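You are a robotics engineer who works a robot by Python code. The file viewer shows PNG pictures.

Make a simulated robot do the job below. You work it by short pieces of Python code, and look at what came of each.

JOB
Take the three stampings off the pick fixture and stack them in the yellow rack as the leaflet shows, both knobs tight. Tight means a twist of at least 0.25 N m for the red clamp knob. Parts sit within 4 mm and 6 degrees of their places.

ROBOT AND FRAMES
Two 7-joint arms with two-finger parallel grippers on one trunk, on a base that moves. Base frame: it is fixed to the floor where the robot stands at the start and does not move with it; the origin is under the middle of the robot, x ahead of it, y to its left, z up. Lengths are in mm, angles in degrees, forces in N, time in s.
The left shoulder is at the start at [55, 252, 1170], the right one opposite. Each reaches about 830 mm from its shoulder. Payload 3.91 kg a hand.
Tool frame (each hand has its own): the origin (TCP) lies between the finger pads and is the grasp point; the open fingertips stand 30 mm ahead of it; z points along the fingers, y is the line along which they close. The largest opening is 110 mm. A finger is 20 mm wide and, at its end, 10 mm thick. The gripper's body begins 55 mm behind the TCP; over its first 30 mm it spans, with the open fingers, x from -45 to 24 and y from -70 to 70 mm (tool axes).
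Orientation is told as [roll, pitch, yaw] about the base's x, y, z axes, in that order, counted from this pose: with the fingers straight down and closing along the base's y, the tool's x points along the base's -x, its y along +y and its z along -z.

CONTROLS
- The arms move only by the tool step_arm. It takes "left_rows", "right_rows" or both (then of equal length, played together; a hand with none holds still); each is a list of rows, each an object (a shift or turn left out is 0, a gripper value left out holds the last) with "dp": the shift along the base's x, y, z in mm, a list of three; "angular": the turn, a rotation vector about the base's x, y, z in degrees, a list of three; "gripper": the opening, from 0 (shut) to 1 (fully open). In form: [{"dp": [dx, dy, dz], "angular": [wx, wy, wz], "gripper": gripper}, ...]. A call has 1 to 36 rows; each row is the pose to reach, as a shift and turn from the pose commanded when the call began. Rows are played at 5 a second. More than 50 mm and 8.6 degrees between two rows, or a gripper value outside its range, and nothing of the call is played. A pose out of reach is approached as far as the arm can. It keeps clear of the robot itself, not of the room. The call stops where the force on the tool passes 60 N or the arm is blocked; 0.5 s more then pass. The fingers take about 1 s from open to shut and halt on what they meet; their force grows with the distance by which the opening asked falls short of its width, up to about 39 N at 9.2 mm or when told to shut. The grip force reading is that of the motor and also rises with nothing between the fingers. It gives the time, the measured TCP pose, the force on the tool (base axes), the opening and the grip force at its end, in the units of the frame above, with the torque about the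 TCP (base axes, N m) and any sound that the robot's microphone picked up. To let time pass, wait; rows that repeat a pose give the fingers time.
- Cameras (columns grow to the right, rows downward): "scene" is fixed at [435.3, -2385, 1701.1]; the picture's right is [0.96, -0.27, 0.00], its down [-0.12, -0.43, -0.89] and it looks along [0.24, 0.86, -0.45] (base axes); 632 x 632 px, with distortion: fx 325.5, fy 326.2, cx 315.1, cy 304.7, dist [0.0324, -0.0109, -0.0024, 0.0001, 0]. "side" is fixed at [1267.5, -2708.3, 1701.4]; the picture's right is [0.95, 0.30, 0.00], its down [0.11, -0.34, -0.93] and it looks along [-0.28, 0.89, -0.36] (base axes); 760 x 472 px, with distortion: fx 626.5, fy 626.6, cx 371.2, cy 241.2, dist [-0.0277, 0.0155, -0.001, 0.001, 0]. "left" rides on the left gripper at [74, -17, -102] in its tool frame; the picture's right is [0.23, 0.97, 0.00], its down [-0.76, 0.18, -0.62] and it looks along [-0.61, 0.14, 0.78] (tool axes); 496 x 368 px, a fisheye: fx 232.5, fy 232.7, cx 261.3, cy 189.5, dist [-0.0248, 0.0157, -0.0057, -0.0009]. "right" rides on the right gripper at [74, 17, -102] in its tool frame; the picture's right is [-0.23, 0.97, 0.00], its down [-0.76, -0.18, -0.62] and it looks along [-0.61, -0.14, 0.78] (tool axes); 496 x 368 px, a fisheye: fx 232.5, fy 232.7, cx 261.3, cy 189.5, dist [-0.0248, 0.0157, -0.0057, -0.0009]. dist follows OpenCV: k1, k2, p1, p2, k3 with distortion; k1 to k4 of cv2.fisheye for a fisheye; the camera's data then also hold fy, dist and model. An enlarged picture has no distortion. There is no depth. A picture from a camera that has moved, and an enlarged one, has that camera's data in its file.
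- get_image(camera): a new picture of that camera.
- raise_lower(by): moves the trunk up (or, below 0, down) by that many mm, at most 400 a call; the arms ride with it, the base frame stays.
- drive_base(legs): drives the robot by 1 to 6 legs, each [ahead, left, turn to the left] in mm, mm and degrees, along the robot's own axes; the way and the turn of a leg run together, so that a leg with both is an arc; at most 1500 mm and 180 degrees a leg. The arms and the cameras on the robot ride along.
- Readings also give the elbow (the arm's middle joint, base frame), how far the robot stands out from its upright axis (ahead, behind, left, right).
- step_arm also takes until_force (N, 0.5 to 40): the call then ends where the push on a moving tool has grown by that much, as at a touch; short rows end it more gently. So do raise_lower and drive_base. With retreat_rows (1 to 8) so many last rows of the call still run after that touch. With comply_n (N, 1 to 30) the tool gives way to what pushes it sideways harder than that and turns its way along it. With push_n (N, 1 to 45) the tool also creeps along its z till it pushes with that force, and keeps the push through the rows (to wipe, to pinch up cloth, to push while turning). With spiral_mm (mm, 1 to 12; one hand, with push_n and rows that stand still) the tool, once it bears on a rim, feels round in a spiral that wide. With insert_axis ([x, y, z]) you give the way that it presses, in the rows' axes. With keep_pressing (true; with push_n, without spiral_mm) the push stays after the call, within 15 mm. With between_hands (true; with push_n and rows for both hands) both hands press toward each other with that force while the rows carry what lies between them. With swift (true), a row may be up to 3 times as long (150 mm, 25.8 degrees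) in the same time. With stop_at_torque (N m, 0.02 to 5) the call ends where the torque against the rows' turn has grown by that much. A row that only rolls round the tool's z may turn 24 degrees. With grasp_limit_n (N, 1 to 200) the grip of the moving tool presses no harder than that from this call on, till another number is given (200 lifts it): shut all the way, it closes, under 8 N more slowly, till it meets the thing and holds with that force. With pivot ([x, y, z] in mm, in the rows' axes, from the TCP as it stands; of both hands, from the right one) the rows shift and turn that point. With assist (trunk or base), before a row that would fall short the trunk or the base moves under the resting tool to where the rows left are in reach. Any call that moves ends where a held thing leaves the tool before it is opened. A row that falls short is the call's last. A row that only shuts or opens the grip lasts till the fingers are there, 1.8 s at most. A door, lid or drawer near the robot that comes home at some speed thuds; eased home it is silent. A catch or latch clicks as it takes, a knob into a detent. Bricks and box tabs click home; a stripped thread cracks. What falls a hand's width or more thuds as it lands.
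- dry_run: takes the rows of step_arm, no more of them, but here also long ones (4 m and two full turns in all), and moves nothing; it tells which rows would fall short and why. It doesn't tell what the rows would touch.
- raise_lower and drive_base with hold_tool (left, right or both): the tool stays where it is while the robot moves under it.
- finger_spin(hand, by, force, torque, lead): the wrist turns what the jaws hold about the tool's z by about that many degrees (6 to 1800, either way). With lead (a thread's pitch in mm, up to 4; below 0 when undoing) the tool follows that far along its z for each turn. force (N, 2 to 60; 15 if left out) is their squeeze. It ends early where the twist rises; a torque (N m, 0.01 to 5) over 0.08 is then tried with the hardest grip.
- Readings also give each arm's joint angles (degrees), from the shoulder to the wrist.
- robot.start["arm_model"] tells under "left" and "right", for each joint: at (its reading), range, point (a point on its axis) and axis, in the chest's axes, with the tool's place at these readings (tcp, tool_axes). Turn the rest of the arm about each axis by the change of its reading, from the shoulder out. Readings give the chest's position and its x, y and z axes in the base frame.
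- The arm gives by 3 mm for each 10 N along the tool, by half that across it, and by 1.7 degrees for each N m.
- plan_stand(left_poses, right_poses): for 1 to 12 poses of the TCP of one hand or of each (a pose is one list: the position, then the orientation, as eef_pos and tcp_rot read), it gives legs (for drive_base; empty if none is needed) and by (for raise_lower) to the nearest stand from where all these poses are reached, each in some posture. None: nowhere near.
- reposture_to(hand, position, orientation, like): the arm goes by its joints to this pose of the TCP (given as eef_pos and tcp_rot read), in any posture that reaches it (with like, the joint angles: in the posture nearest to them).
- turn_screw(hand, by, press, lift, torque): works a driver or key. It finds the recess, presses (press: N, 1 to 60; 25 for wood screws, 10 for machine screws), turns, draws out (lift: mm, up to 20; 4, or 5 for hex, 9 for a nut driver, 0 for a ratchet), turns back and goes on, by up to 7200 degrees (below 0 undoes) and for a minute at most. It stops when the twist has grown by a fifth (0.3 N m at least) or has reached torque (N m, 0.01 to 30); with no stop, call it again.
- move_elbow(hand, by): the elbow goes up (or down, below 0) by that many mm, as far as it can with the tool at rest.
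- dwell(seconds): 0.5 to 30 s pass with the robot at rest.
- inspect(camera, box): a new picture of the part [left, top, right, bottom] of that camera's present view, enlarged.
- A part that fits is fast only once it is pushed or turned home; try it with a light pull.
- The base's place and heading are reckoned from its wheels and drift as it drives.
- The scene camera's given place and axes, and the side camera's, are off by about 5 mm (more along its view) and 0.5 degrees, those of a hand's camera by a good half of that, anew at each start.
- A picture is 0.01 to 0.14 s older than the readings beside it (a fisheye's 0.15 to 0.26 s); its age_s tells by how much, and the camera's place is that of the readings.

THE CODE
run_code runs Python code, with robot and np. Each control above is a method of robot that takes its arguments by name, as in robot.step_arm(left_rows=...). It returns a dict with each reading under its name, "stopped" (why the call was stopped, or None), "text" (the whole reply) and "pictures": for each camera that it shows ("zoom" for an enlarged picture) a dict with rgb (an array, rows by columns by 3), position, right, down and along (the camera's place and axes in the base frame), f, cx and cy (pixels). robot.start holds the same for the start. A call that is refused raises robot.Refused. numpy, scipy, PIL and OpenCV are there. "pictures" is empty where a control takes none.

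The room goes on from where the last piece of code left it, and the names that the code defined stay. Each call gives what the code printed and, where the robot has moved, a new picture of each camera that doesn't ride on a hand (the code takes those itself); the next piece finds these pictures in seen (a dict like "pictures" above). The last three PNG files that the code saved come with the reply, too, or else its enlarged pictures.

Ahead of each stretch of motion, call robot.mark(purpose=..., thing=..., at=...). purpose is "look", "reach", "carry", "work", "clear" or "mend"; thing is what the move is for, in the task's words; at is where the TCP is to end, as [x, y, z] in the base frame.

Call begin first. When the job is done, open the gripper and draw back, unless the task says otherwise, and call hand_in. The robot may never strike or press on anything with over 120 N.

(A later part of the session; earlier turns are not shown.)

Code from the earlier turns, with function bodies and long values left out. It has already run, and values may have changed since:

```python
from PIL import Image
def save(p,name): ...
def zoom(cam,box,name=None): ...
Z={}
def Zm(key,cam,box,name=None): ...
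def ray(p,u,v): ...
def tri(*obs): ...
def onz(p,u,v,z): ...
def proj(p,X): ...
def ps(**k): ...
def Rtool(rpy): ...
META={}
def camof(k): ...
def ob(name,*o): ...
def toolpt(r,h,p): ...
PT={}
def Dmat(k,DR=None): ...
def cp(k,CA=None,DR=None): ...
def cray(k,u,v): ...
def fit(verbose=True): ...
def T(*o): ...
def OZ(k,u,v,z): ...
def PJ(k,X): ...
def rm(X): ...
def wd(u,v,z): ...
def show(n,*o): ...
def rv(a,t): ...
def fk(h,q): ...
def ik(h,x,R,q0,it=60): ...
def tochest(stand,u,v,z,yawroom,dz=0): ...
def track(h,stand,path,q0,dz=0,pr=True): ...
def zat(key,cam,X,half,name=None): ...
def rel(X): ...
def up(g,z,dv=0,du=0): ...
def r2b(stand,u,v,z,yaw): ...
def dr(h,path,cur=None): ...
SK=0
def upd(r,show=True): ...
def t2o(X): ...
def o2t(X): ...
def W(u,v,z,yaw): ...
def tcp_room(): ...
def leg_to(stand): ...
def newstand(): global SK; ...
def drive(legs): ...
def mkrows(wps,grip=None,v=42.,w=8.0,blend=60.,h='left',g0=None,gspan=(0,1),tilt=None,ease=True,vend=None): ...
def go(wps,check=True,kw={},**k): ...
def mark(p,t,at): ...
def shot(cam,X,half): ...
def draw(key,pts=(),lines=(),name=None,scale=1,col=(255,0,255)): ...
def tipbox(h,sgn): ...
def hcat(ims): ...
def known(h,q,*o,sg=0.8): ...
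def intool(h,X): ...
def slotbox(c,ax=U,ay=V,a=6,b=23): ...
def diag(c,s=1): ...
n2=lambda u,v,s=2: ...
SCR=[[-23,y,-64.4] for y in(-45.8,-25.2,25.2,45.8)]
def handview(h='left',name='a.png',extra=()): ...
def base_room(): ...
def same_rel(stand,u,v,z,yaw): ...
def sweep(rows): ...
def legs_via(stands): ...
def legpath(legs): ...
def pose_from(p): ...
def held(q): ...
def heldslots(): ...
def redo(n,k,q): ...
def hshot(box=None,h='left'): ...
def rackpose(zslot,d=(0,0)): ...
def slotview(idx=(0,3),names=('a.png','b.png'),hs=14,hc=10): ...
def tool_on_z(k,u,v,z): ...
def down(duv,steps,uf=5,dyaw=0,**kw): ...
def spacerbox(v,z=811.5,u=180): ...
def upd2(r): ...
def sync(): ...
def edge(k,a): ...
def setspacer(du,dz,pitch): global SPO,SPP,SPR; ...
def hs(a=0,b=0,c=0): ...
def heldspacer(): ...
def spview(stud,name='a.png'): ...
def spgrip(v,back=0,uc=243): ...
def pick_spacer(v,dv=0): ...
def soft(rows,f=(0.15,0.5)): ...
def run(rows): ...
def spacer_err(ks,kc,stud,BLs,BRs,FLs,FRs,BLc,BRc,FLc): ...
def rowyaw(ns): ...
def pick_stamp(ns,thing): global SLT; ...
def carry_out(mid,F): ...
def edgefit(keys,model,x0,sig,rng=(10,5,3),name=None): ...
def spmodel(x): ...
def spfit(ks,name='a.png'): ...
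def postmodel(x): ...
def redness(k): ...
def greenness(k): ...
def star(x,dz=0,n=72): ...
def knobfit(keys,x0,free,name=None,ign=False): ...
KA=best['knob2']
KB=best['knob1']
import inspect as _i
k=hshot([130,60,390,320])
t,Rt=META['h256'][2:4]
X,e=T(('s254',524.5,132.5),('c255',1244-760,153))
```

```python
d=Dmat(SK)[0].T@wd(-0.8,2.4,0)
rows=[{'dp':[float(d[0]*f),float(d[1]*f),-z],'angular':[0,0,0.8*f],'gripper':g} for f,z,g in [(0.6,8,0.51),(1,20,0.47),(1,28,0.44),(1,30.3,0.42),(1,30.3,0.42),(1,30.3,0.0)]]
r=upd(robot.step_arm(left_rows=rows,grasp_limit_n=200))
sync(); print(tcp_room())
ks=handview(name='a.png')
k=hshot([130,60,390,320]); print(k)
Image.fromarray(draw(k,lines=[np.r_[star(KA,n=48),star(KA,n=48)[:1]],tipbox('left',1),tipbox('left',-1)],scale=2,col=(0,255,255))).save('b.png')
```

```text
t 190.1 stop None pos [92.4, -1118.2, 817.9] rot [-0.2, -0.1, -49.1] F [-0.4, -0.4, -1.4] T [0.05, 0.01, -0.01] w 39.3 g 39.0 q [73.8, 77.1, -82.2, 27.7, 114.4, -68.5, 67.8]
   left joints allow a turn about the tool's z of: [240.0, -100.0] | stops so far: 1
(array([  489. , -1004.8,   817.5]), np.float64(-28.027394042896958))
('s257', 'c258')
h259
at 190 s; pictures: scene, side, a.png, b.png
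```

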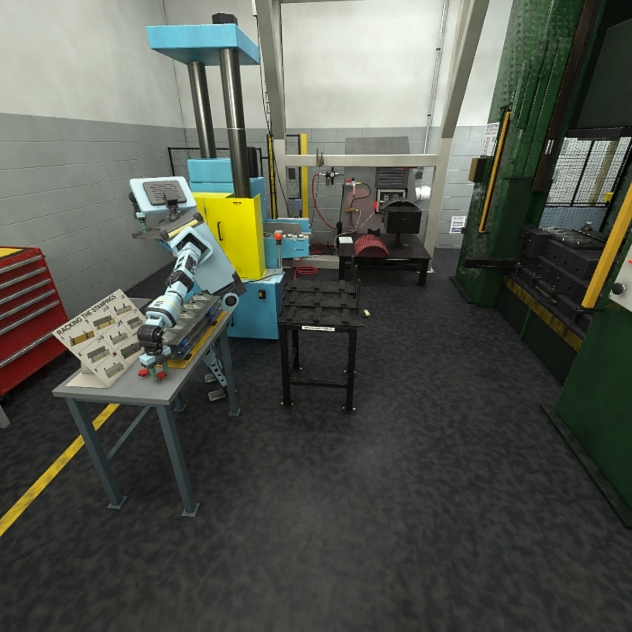

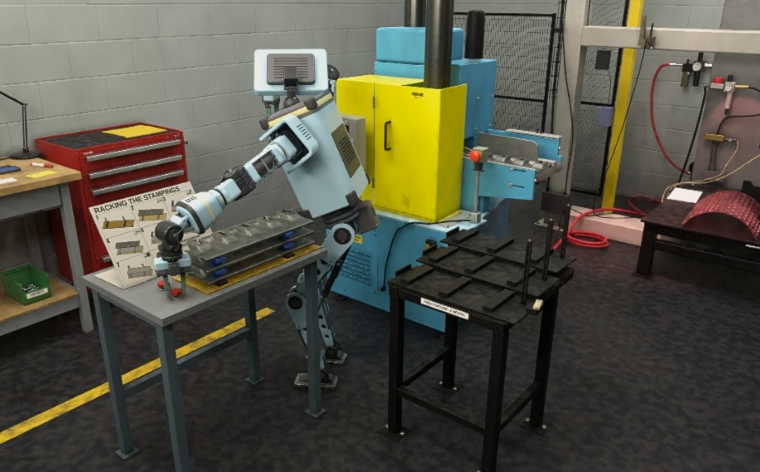

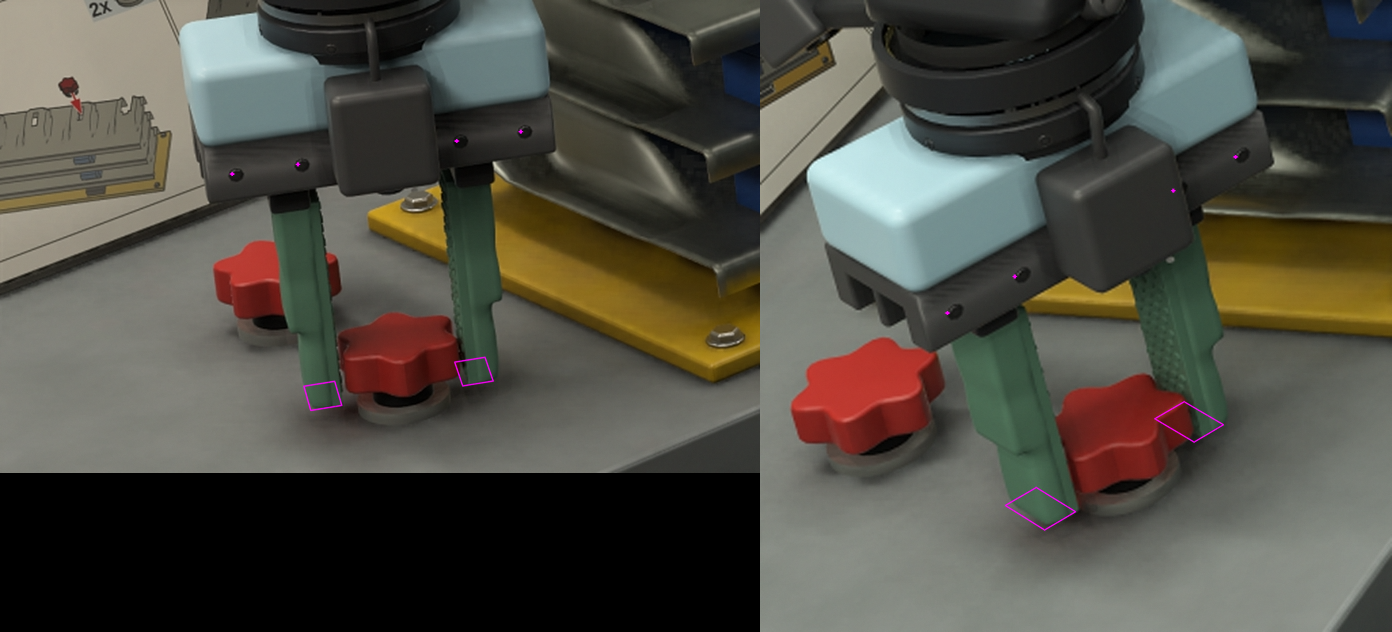

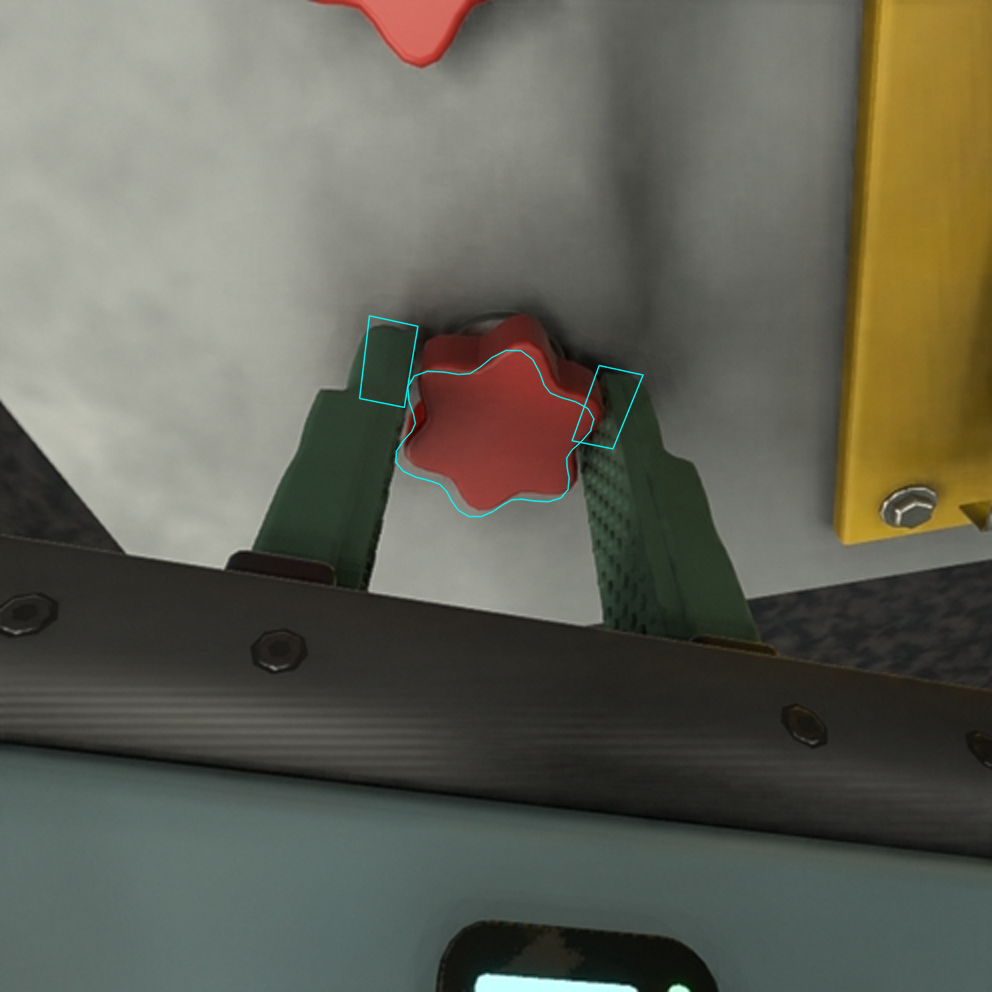

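```python
x=knobfit(['h259'],KA,[0,1,3],ign=True)
t,Rt=META['h259'][2:4]; R_,t_=Dmat(SK); Xo=R_.T@(wd(*x[:3])-t_); print('knob top in tool',Rt.T@(Xo-t))
x2=knobfit(['s257','c258'],KA,[0,1,2,3],name='a.png',ign=True)
Xs=[T(('s257',236,175),('c258',955-760,312))[0],T(('s257',302.5,165),('c258',1022-760,275))[0],T(('s257',525,132),('c258',1242-760,155))[0]]
off=np.mean([X-held(SCR[i]) for X,i in zip(Xs,(0,1,3))],0); print('true-reading',rm(off), 'true tcp',rm(held([0,0,0])+off))
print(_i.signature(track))
S1=rm(PT['stud1'])
for yaw in (0,10,20):
    rows=mkrows([W(490,-1006,990,-25),W(S1[0],S1[1],990,yaw),W(S1[0],S1[1],970,yaw)],blend=[35,20])
    print(yaw,len(rows),robot.dry_run(left_rows=rows)['text'])
```

```text
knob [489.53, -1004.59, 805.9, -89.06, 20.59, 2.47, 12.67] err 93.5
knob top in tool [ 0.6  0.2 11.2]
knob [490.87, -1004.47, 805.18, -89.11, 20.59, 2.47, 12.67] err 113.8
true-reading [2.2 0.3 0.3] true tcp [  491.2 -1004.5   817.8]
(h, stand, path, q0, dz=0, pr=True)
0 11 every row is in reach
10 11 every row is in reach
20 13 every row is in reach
at 190 s; pictures: scene, side, a.png
```

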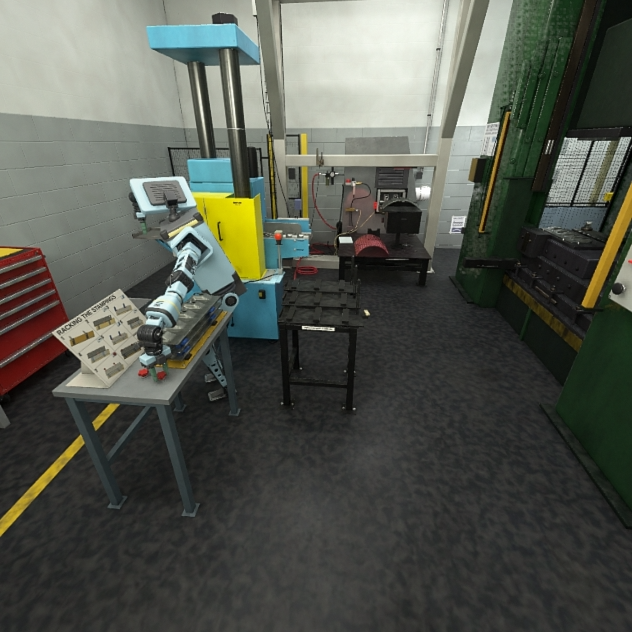

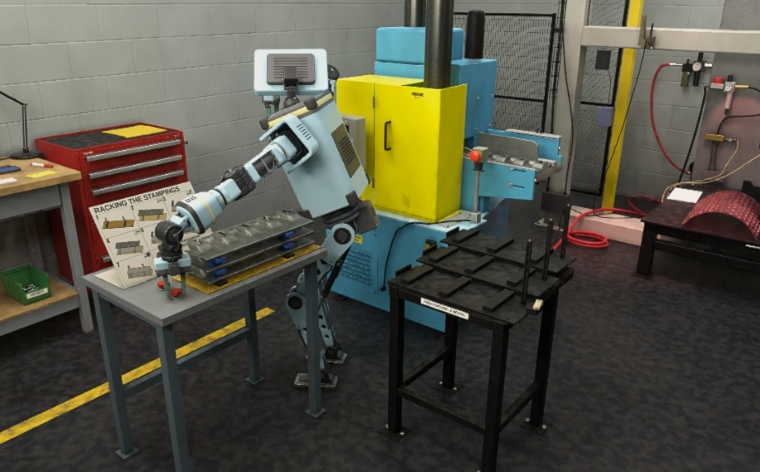

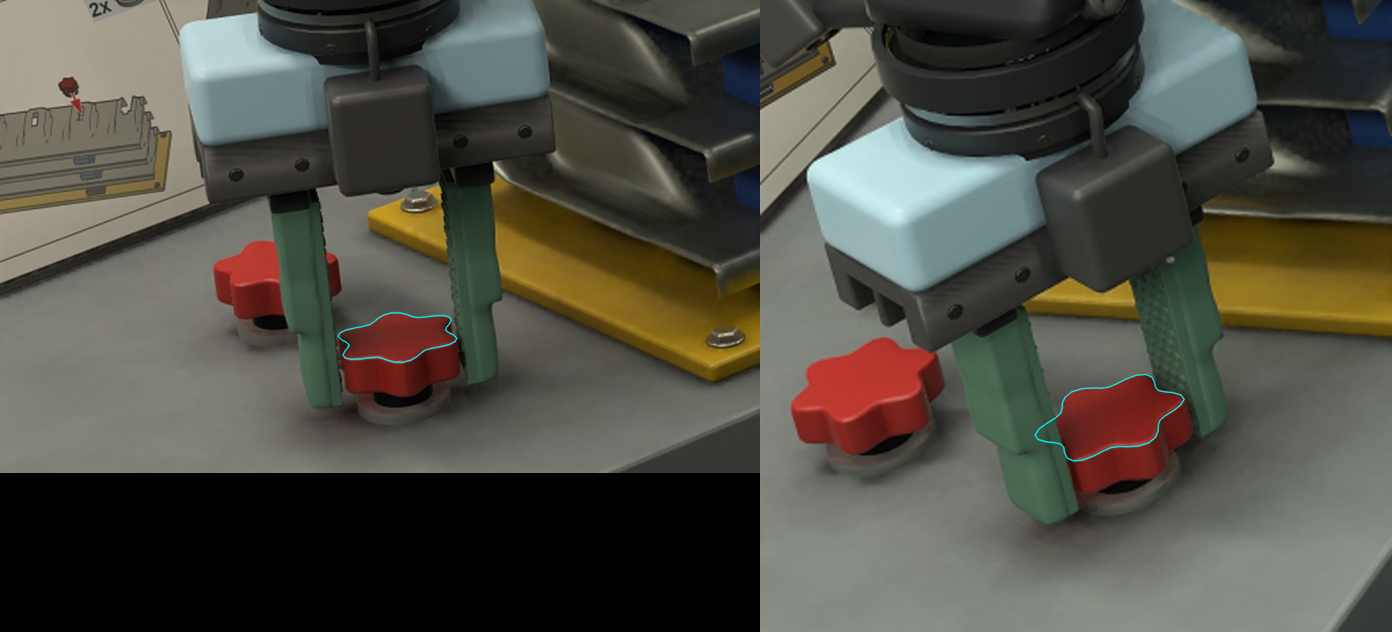

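```python
mark('carry','first red clamp knob',W(S1[0],S1[1],963,10)[:3])
p,_=tcp_room()
rows=soft(mkrows([W(p[0],p[1],992,-25),W(S1[0]-1,S1[1],992,12),W(S1[0]-1,S1[1],971,12)],blend=[35,18]))
r=run(rows)
sync(); print(tcp_room())
Xk=PT['stud1']+np.array([0,0,12.])
ks=(shot('side',Xk,24),shot('scene',Xk,15)); print(ks)
Image.fromarray(hcat([draw(k,pts=[PT['stud1'],held([0,0,36.3]),held([0,0,11.5])]) for k in ks])).save('a.png')
k=hshot([190,90,330,230]); print(k)
Image.fromarray(draw(k,pts=[PT['stud1']],scale=2)).save('b.png')
```

```text
14 rows
t 193.5 stop None pos [87.2, -953.5, 972.5] rot [0.2, -0.1, -9.3] F [-0.9, 0.0, -0.6] T [0.01, 0.02, 0.0] w 39.3 g 38.6 q [97.3, 110.5, -81.7, 99.7, 94.4, -82.7, 151.5]
   left joints allow a turn about the tool's z of: [320.0, -20.0] | stops so far: 1
(array([ 425.1, -853.3,  971.5]), np.float64(11.750821891701776))
('s260', 'c261')
h262
at 193 s; pictures: scene, side, a.png, b.png
```

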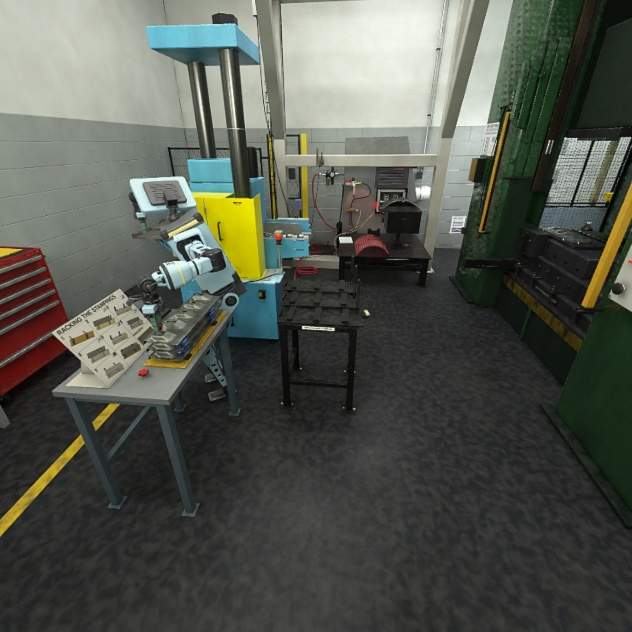

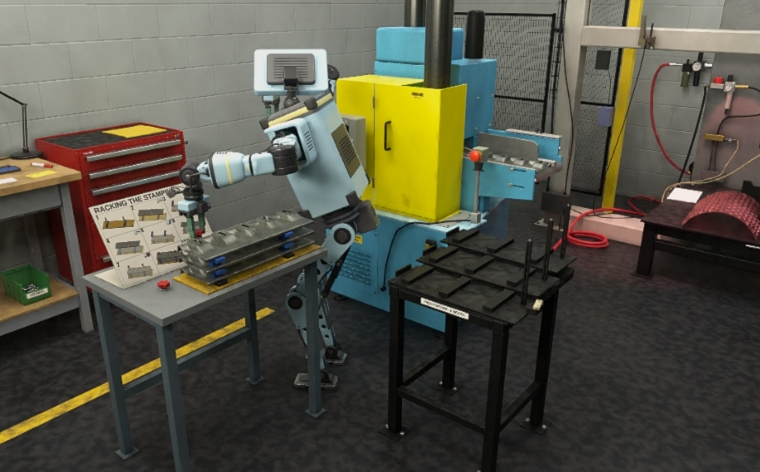

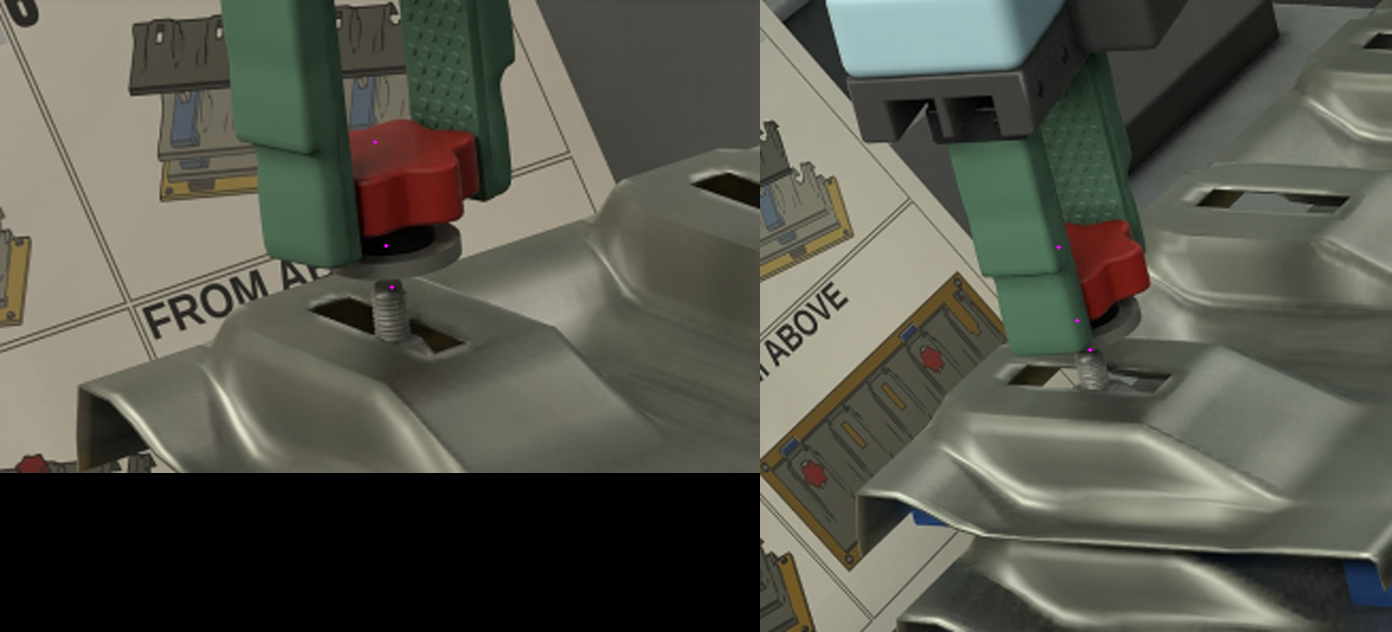

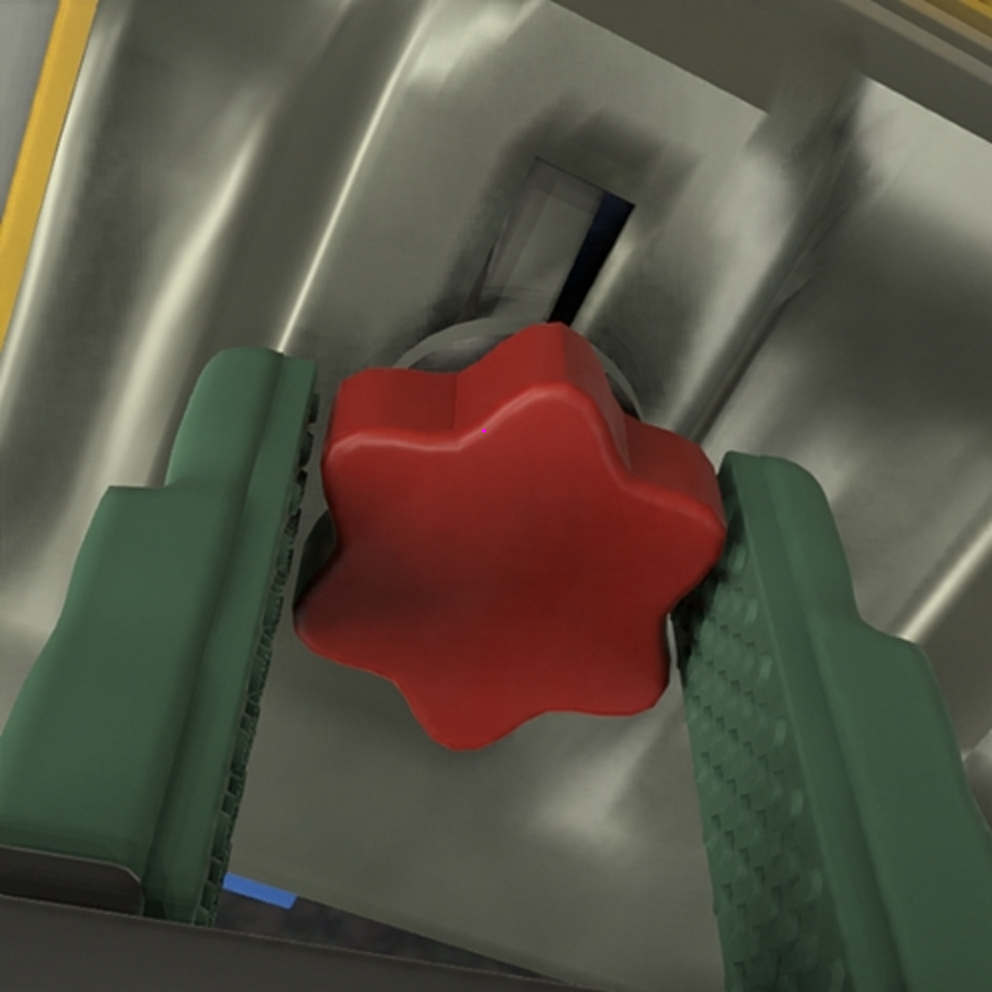

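```python
x0=np.array([426,-853.5,959.5,-49.3,20.59,2.47,12.67])
xk=knobfit(['s260','c261'],x0,[0,1,2,3],ign=True)
xh=knobfit(['h262'],xk,[0,1,3],ign=True)
t,Rt=META['h262'][2:4]; R_,t_=Dmat(SK); Xo=R_.T@(wd(*xh[:3])-t_); print('knob top in tool',Rt.T@(Xo-t))
Xk=PT['stud1']+np.array([0,0,6.])
k2=(shot('side',Xk,11),shot('scene',Xk,7)); print(k2)
def circ(u,v,z,r,n=36): return np.array([wd(u+r*np.cos(a),v+r*np.sin(a),z) for a in np.linspace(0,2*np.pi,n+1)])
S1=rm(PT['stud1'])
Image.fromarray(hcat([draw(k,lines=[circ(xk[0],xk[1],xk[2]-24.5,15),circ(S1[0],S1[1],S1[2]-1,4),circ(S1[0],S1[1],S1[2]-9,4)],col=(0,255,255)) for k in k2])).save('a.png')
Image.fromarray(hcat([draw(k) for k in k2])).save('b.png')
ks=handview(name='c.png')
```

```text
knob [427.32, -853.13, 958.21, -48.84, 20.59, 2.47, 12.67] err 196.9
knob [426.15, -853.3, 958.21, -49.14, 20.59, 2.47, 12.67] err 385.9
knob top in tool [-0.1  0.5 12.2]
('s263', 'c264')
('s265', 'c266')
at 193 s; pictures: a.png, b.png, c.png
```

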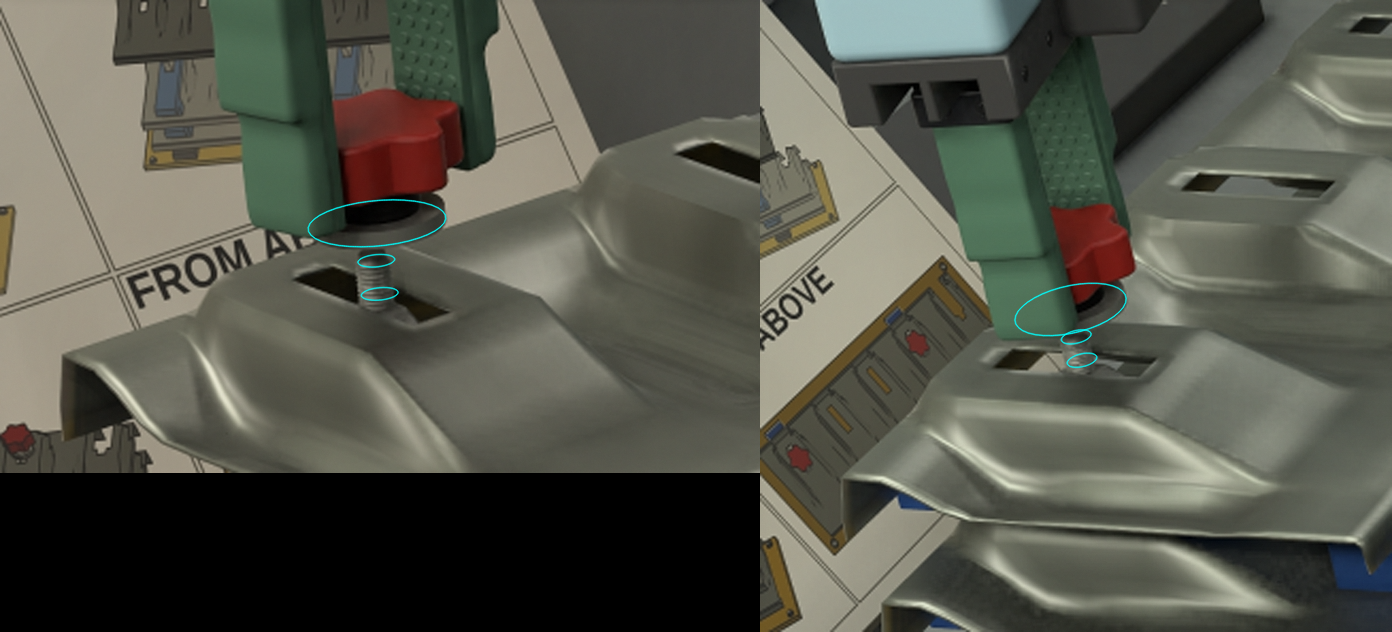

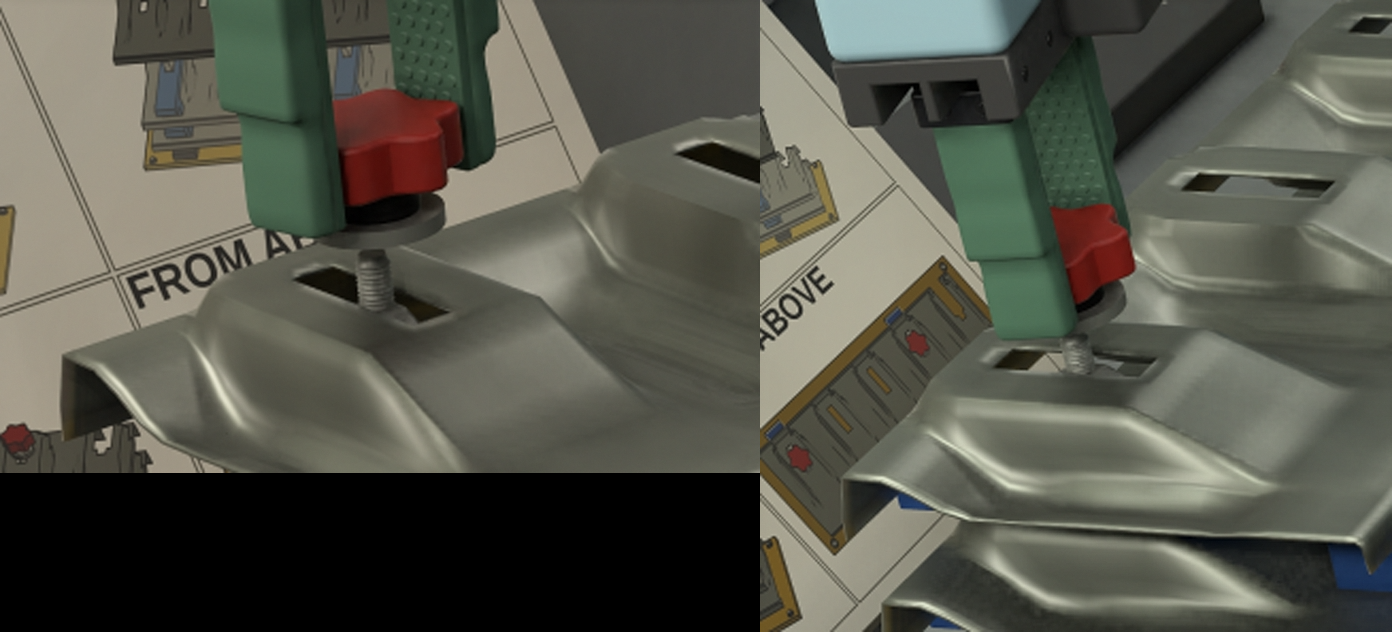

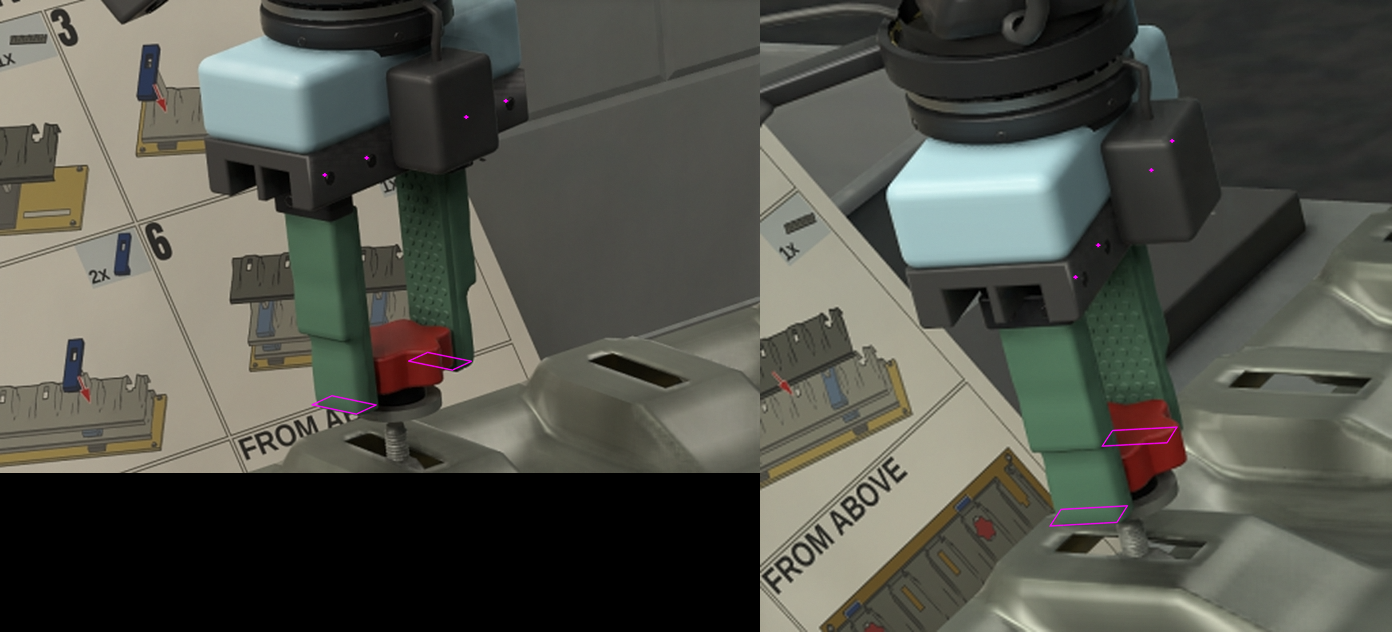

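```python
def crop(k,X,half,sc,lines=(),pts=()):
    im=draw(k,lines=lines,pts=pts,scale=sc,col=(0,255,255)); u,v=PJ(k,X)[0]; u0,v0=int(u-half),int(v-half)
    out=im[v0*sc:(v0+2*half)*sc,u0*sc:(u0+2*half)*sc]; print(k,'origin',u0,v0,'scale',sc)
    return np.clip((out/255.)**0.7*255,0,255).astype(np.uint8)
Xk=PT['stud1']+np.array([0,0,3.])
Image.fromarray(hcat([crop('s263',Xk,88,4),crop('c264',Xk,70,5)])).save('a.png')
L=[circ(xk[0],xk[1],xk[2]-24.5,15),circ(xk[0],xk[1],xk[2]-21.5,15),circ(S1[0],S1[1],S1[2]-1,4),circ(S1[0],S1[1],S1[2]-9,4)]
Image.fromarray(hcat([crop('s263',Xk,88,4,L),crop('c264',Xk,70,5,L)])).save('b.png')
```

```text
s263 origin 286 155 scale 4
c264 origin 242 254 scale 5
s263 origin 286 155 scale 4
c264 origin 242 254 scale 5
at 193 s; pictures: a.png, b.png
```

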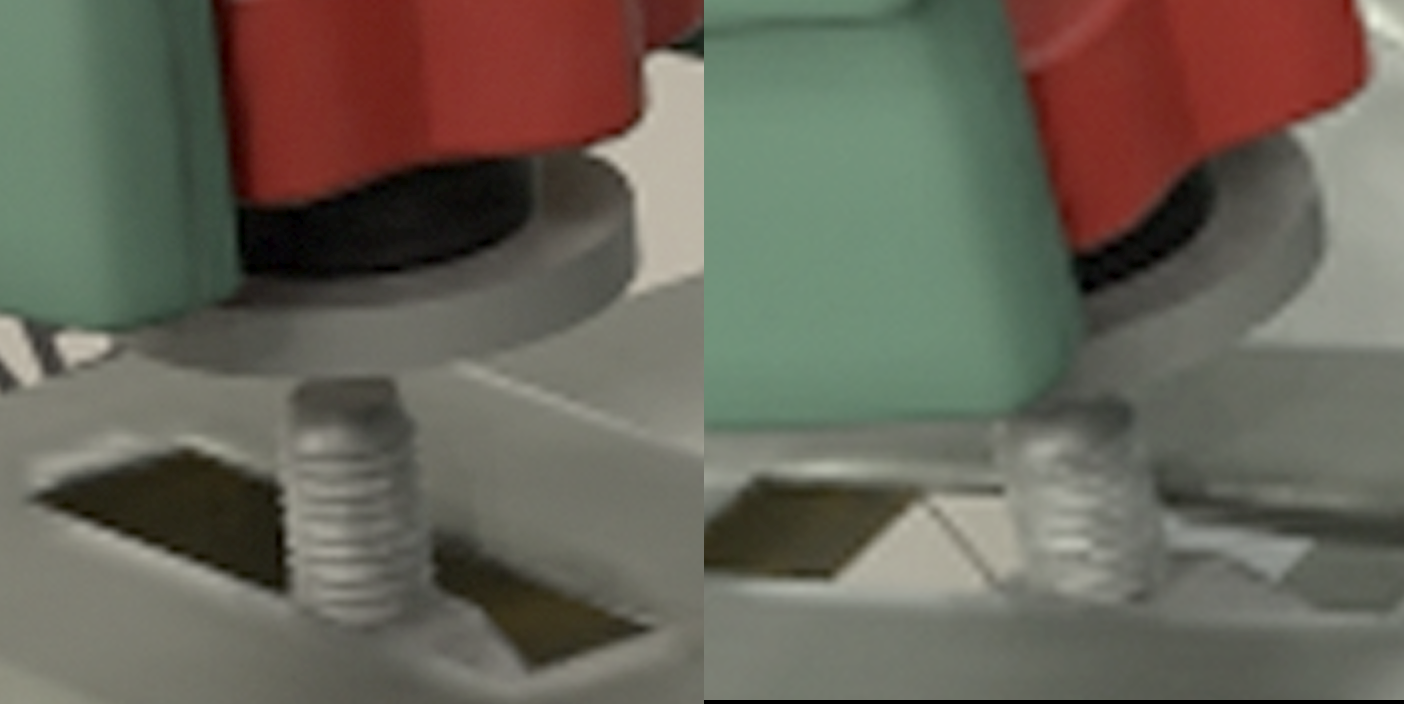

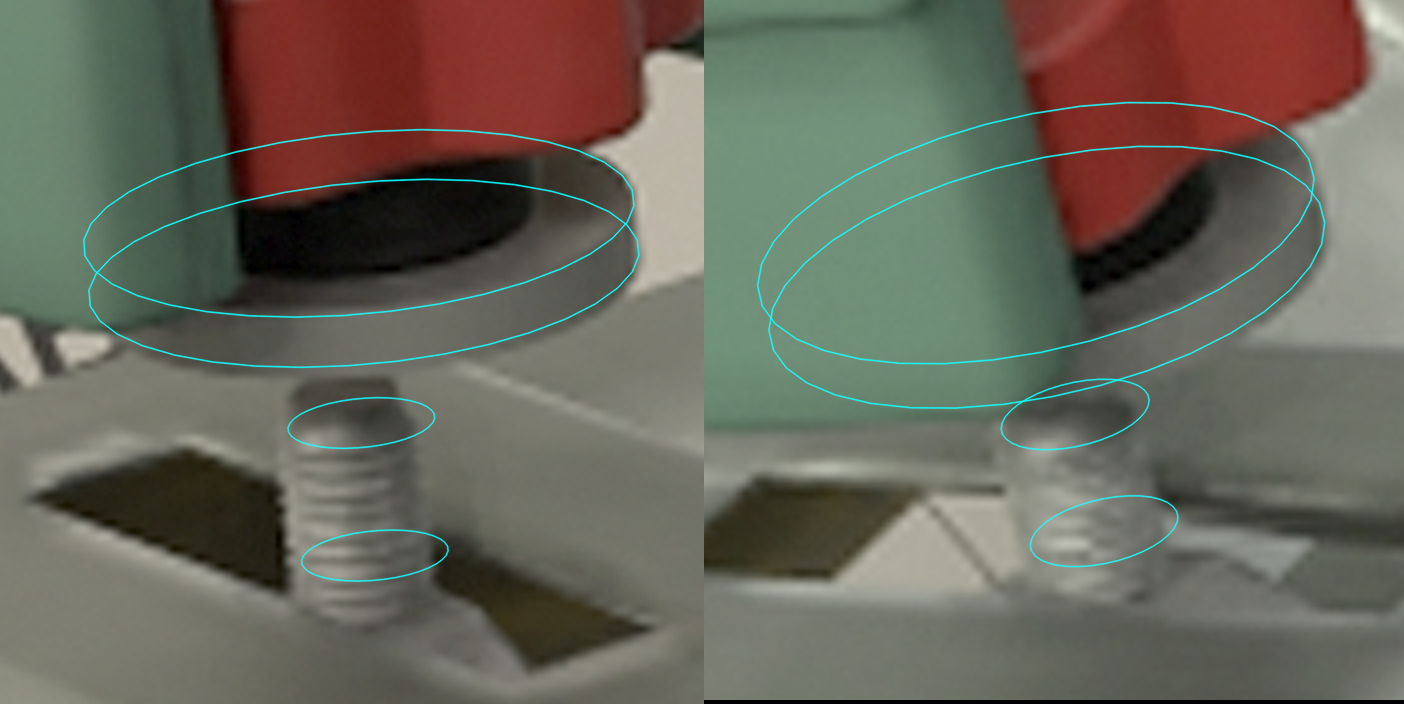

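```python
X,e=T(('s263',371.4,253.9),('c264',314.4,336.2)); s1=rm(X); print(s1,e)
print('knob',xk[:3],'delta',s1[:2]-xk[:2])
for k in('S','C'):
    c=cp(k) if k in Z else None
print(rm(cp('s263')['position']),rm(cp('c264')['position']))
L=[circ(xk[0],xk[1],xk[2]-25,15),circ(s1[0],s1[1],s1[2],3),circ(s1[0],s1[1],s1[2]-3,4),circ(s1[0],s1[1],s1[2]-10,4)]
Image.fromarray(hcat([crop('s263',Xk,88,4,L),crop('c264',Xk,70,5,L)])).save('b.png')
Xs=T(('s265',328.5,177.5),('c266',1083-760,279))[0]; print(rm(Xs-held(SCR[0])))
Xs=T(('s265',371,160.5),('c266',1106-760,247))[0]; print(rm(Xs-held(SCR[1])))
print(rm(held([0,0,12])))
```

```text
[ 429.5 -857.2  927.5] [0.4, 0.4]
knob [ 427.3 -853.1  958.2] delta [ 2.2 -4. ]
[ 2160.9 -2061.1  1700.4] [ 1272.4 -2060.4  1699.6]
s263 origin 286 155 scale 4
c264 origin 242 254 scale 5
[ 2.6 -0.4 -0.4]
[ 2.5 -0.1 -0.5]
[ 425.1 -853.3  959.5]
at 193 s; pictures: b.png
```

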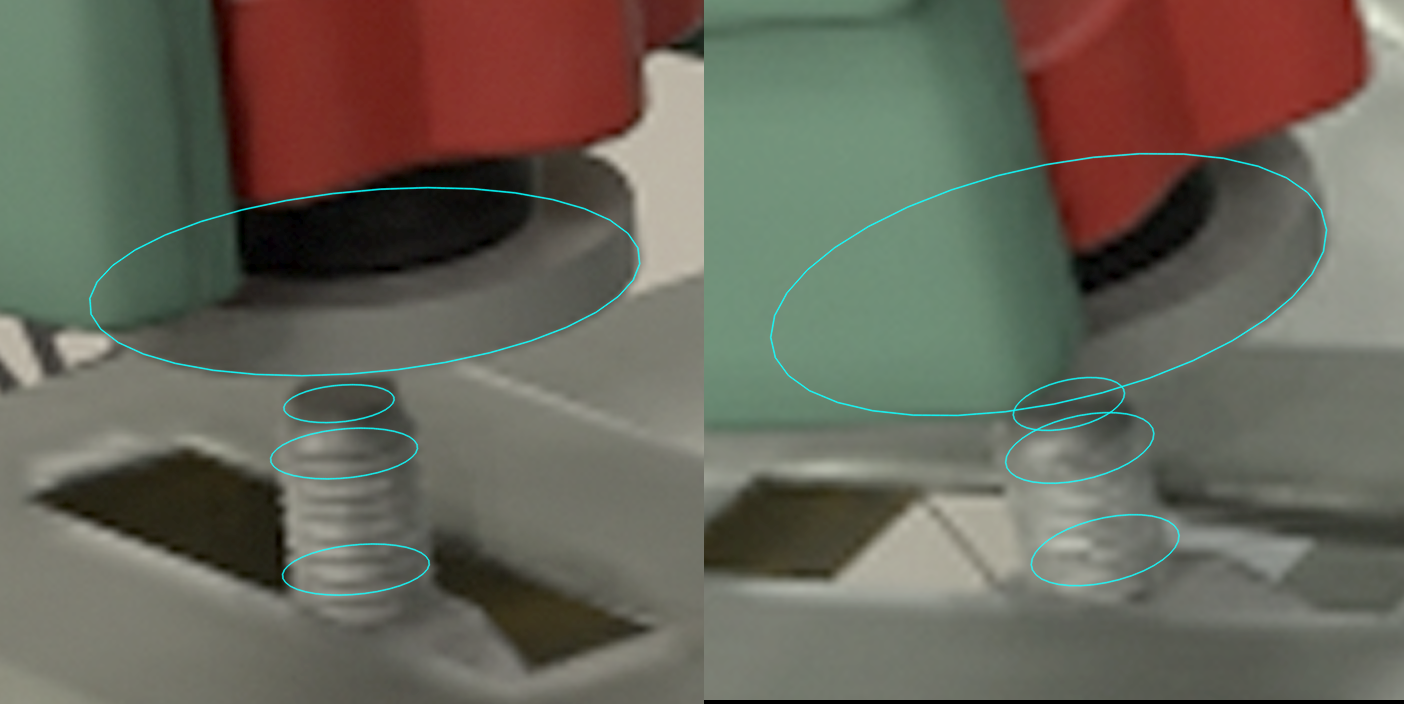

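```python
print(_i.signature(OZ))
for zs in (914.5,916):
    a=[rm(OZ('h251',*n2(*p),zs)) for p in [(346,272),(391,268)]]; s=rm(OZ('h251',*n2(381,389),927.3))
    b=[rm(OZ('h262',*n2(*p),zs-0.7)) for p in [(537,157),(635,205)]]
    print(zs,np.round(a,1).tolist(),s,np.round(b,1).tolist())
    st=np.mean(b,0)-np.mean(a,0)+s; print('stud in h262 frame',st,'delta',st[:2]-xh[:2])
print(rm(o2t(META['h262'][2])),rm(o2t(META['h251'][2])))
```

```text
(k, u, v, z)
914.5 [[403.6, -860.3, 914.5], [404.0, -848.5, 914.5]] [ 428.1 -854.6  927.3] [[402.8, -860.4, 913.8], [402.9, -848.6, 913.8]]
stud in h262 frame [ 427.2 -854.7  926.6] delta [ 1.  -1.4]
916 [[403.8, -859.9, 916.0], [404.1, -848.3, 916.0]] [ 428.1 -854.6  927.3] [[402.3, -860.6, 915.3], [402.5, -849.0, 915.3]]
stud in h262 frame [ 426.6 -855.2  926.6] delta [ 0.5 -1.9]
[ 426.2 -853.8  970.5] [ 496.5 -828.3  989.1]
at 193 s; pictures: none, as the robot has not moved
```

```python
r=down((0.7,-2.1),[2,2,1.5,1,1,1,1,1,1],uf=3)
sync(); print(tcp_room())
Xk=wd(428.1,-856,930)
k2=(shot('side',Xk,22),shot('scene',Xk,14)); print(k2)
x0=xk.copy(); x0[:3]+=[0.7,-2.1,tcp_room()[0][2]-971.3]
xk2=knobfit(list(k2),x0,[0,1,2],ign=True)
L=[circ(xk2[0],xk2[1],xk2[2]-25,15),circ(428.1,-856,917,4)]
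Image.fromarray(hcat([crop(k2[0],Xk,110,3,L),crop(k2[1],Xk,84,4,L)])).save('a.png')
```

```text
t 195.6 stop stopped in row 8 (left hand): the force on the tool changed by as much as was asked; the commanded pose now lies on the row's line, as far along as the tool got pos [88.0, -958.1, 963.7] rot [0.3, -0.1, -9.4] F [-0.6, 3.0, -1.1] T [0.1, 0.05, 0.0] w 39.3 g 39.0 q [96.8, 110.2, -82.5, 98.8, 94.6, -81.4, 150.8]
   left joints allow a turn about the tool's z of: [320.0, -20.0] | stops so far: 1 | stopped in row 8 (left hand): the force on the tool changed by as much as was asked; the commanded pose now lies on the row's line, as far along as the tool got
(array([ 427.3, -856.1,  964.2]), np.float64(11.694717677613141))
('s267', 'c268')
knob [428.17, -855.97, 951.29, -48.84, 20.59, 2.47, 12.67] err 216.1
s267 origin 276 124 scale 3
c268 origin 225 225 scale 4
at 196 s; pictures: scene, side, a.png
```

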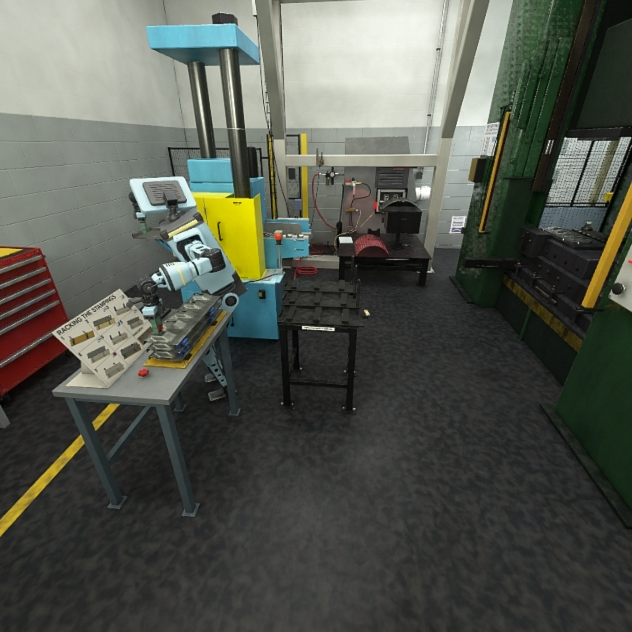

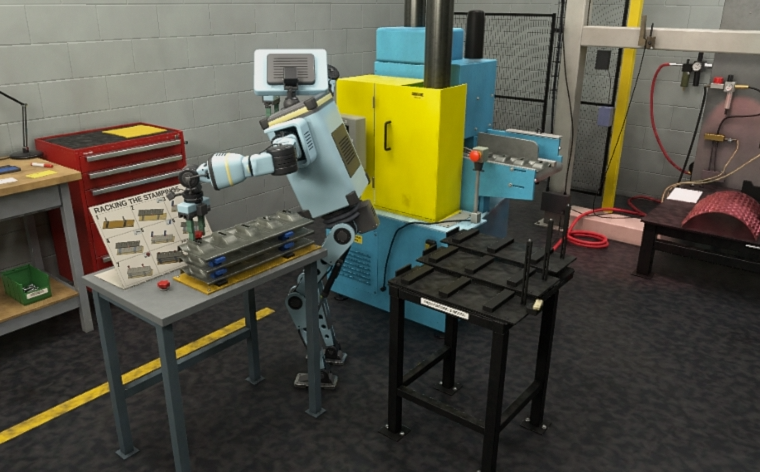

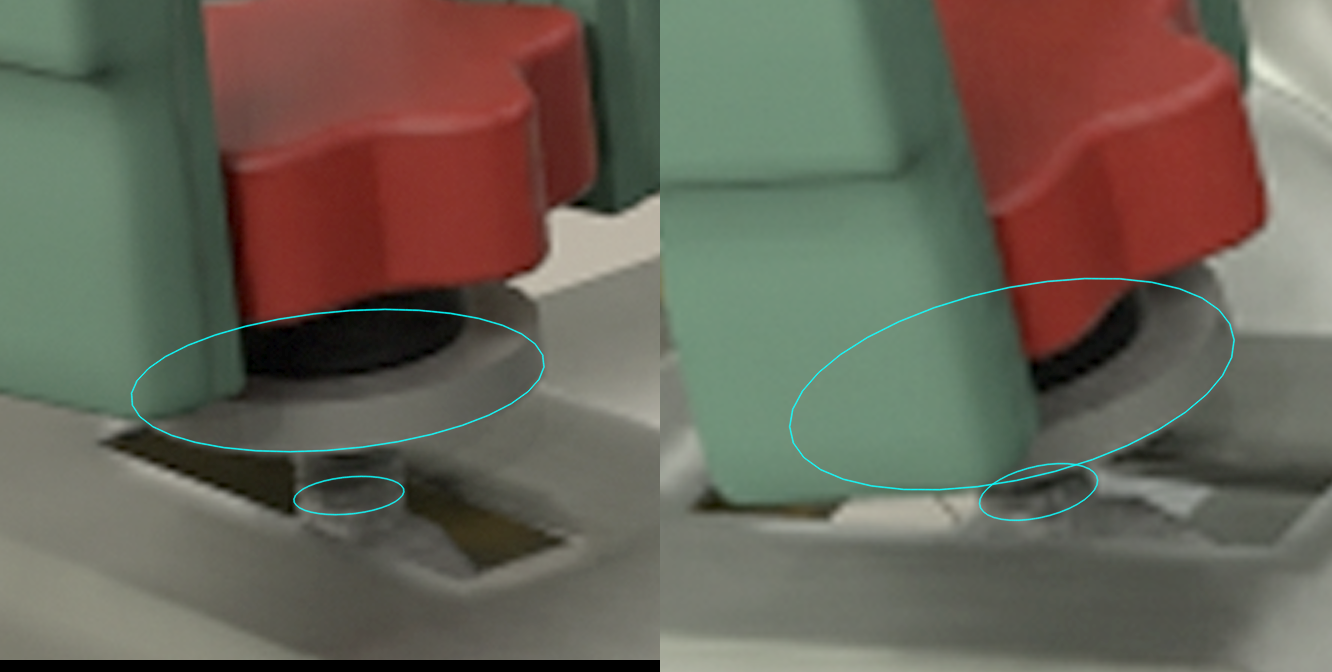

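```python
mark('work','first red clamp knob',W(428.1,-856,954,0)[:3])
st=np.cumsum([6,12,18]+[22]*11+[16,10,6])
rows=[{'dp':[0,0.5,0],'angular':[0,0,float(-a)]} for a in st]
print(robot.dry_run(left_rows=rows)['text'])
r=upd(robot.step_arm(left_rows=rows,push_n=5,stop_at_torque=0.2))
sync(); print(tcp_room())
def look_knob(x0,Xk,free=[0,1,2,3]):
    k2=(shot('side',Xk,22),shot('scene',Xk,14)); print(k2)
    x=knobfit(list(k2),x0,free,ign=True)
    L=[circ(x[0],x[1],x[2]-25,15),np.r_[star(x,n=48),star(x,n=48)[:1]]]
    Image.fromarray(hcat([crop(k2[0],Xk,165,2,L),crop(k2[1],Xk,165,2,L)])).save('a.png'); return x
x0=xk2.copy(); x0[2]-=1.5; x0[3]=tcp_room()[1]-61
xk3=look_knob(x0,wd(428.1,-856,935))
```

```text
every row is in reach
t 200.1 stop None pos [88.6, -955.4, 959.7] rot [0.4, 0.0, 41.1] F [0.5, 4.0, 4.5] T [-0.02, -0.06, 0.03] w 39.3 g 39.0 q [88.1, 110.7, -78.1, 98.9, 97.3, -76.8, -159.1]
   left joints allow a turn about the tool's z of: [10.0, -330.0] | stops so far: 1
(array([ 426.5, -854.1,  959.1]), np.float64(62.19186482884433))
('s269', 'c270')
knob [427.92, -855.84, 946.26, 0.81, 20.59, 2.47, 12.67] err 82.2
s269 origin 219 71 scale 2
c270 origin 156 145 scale 2
at 200 s; pictures: scene, side, a.png
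```

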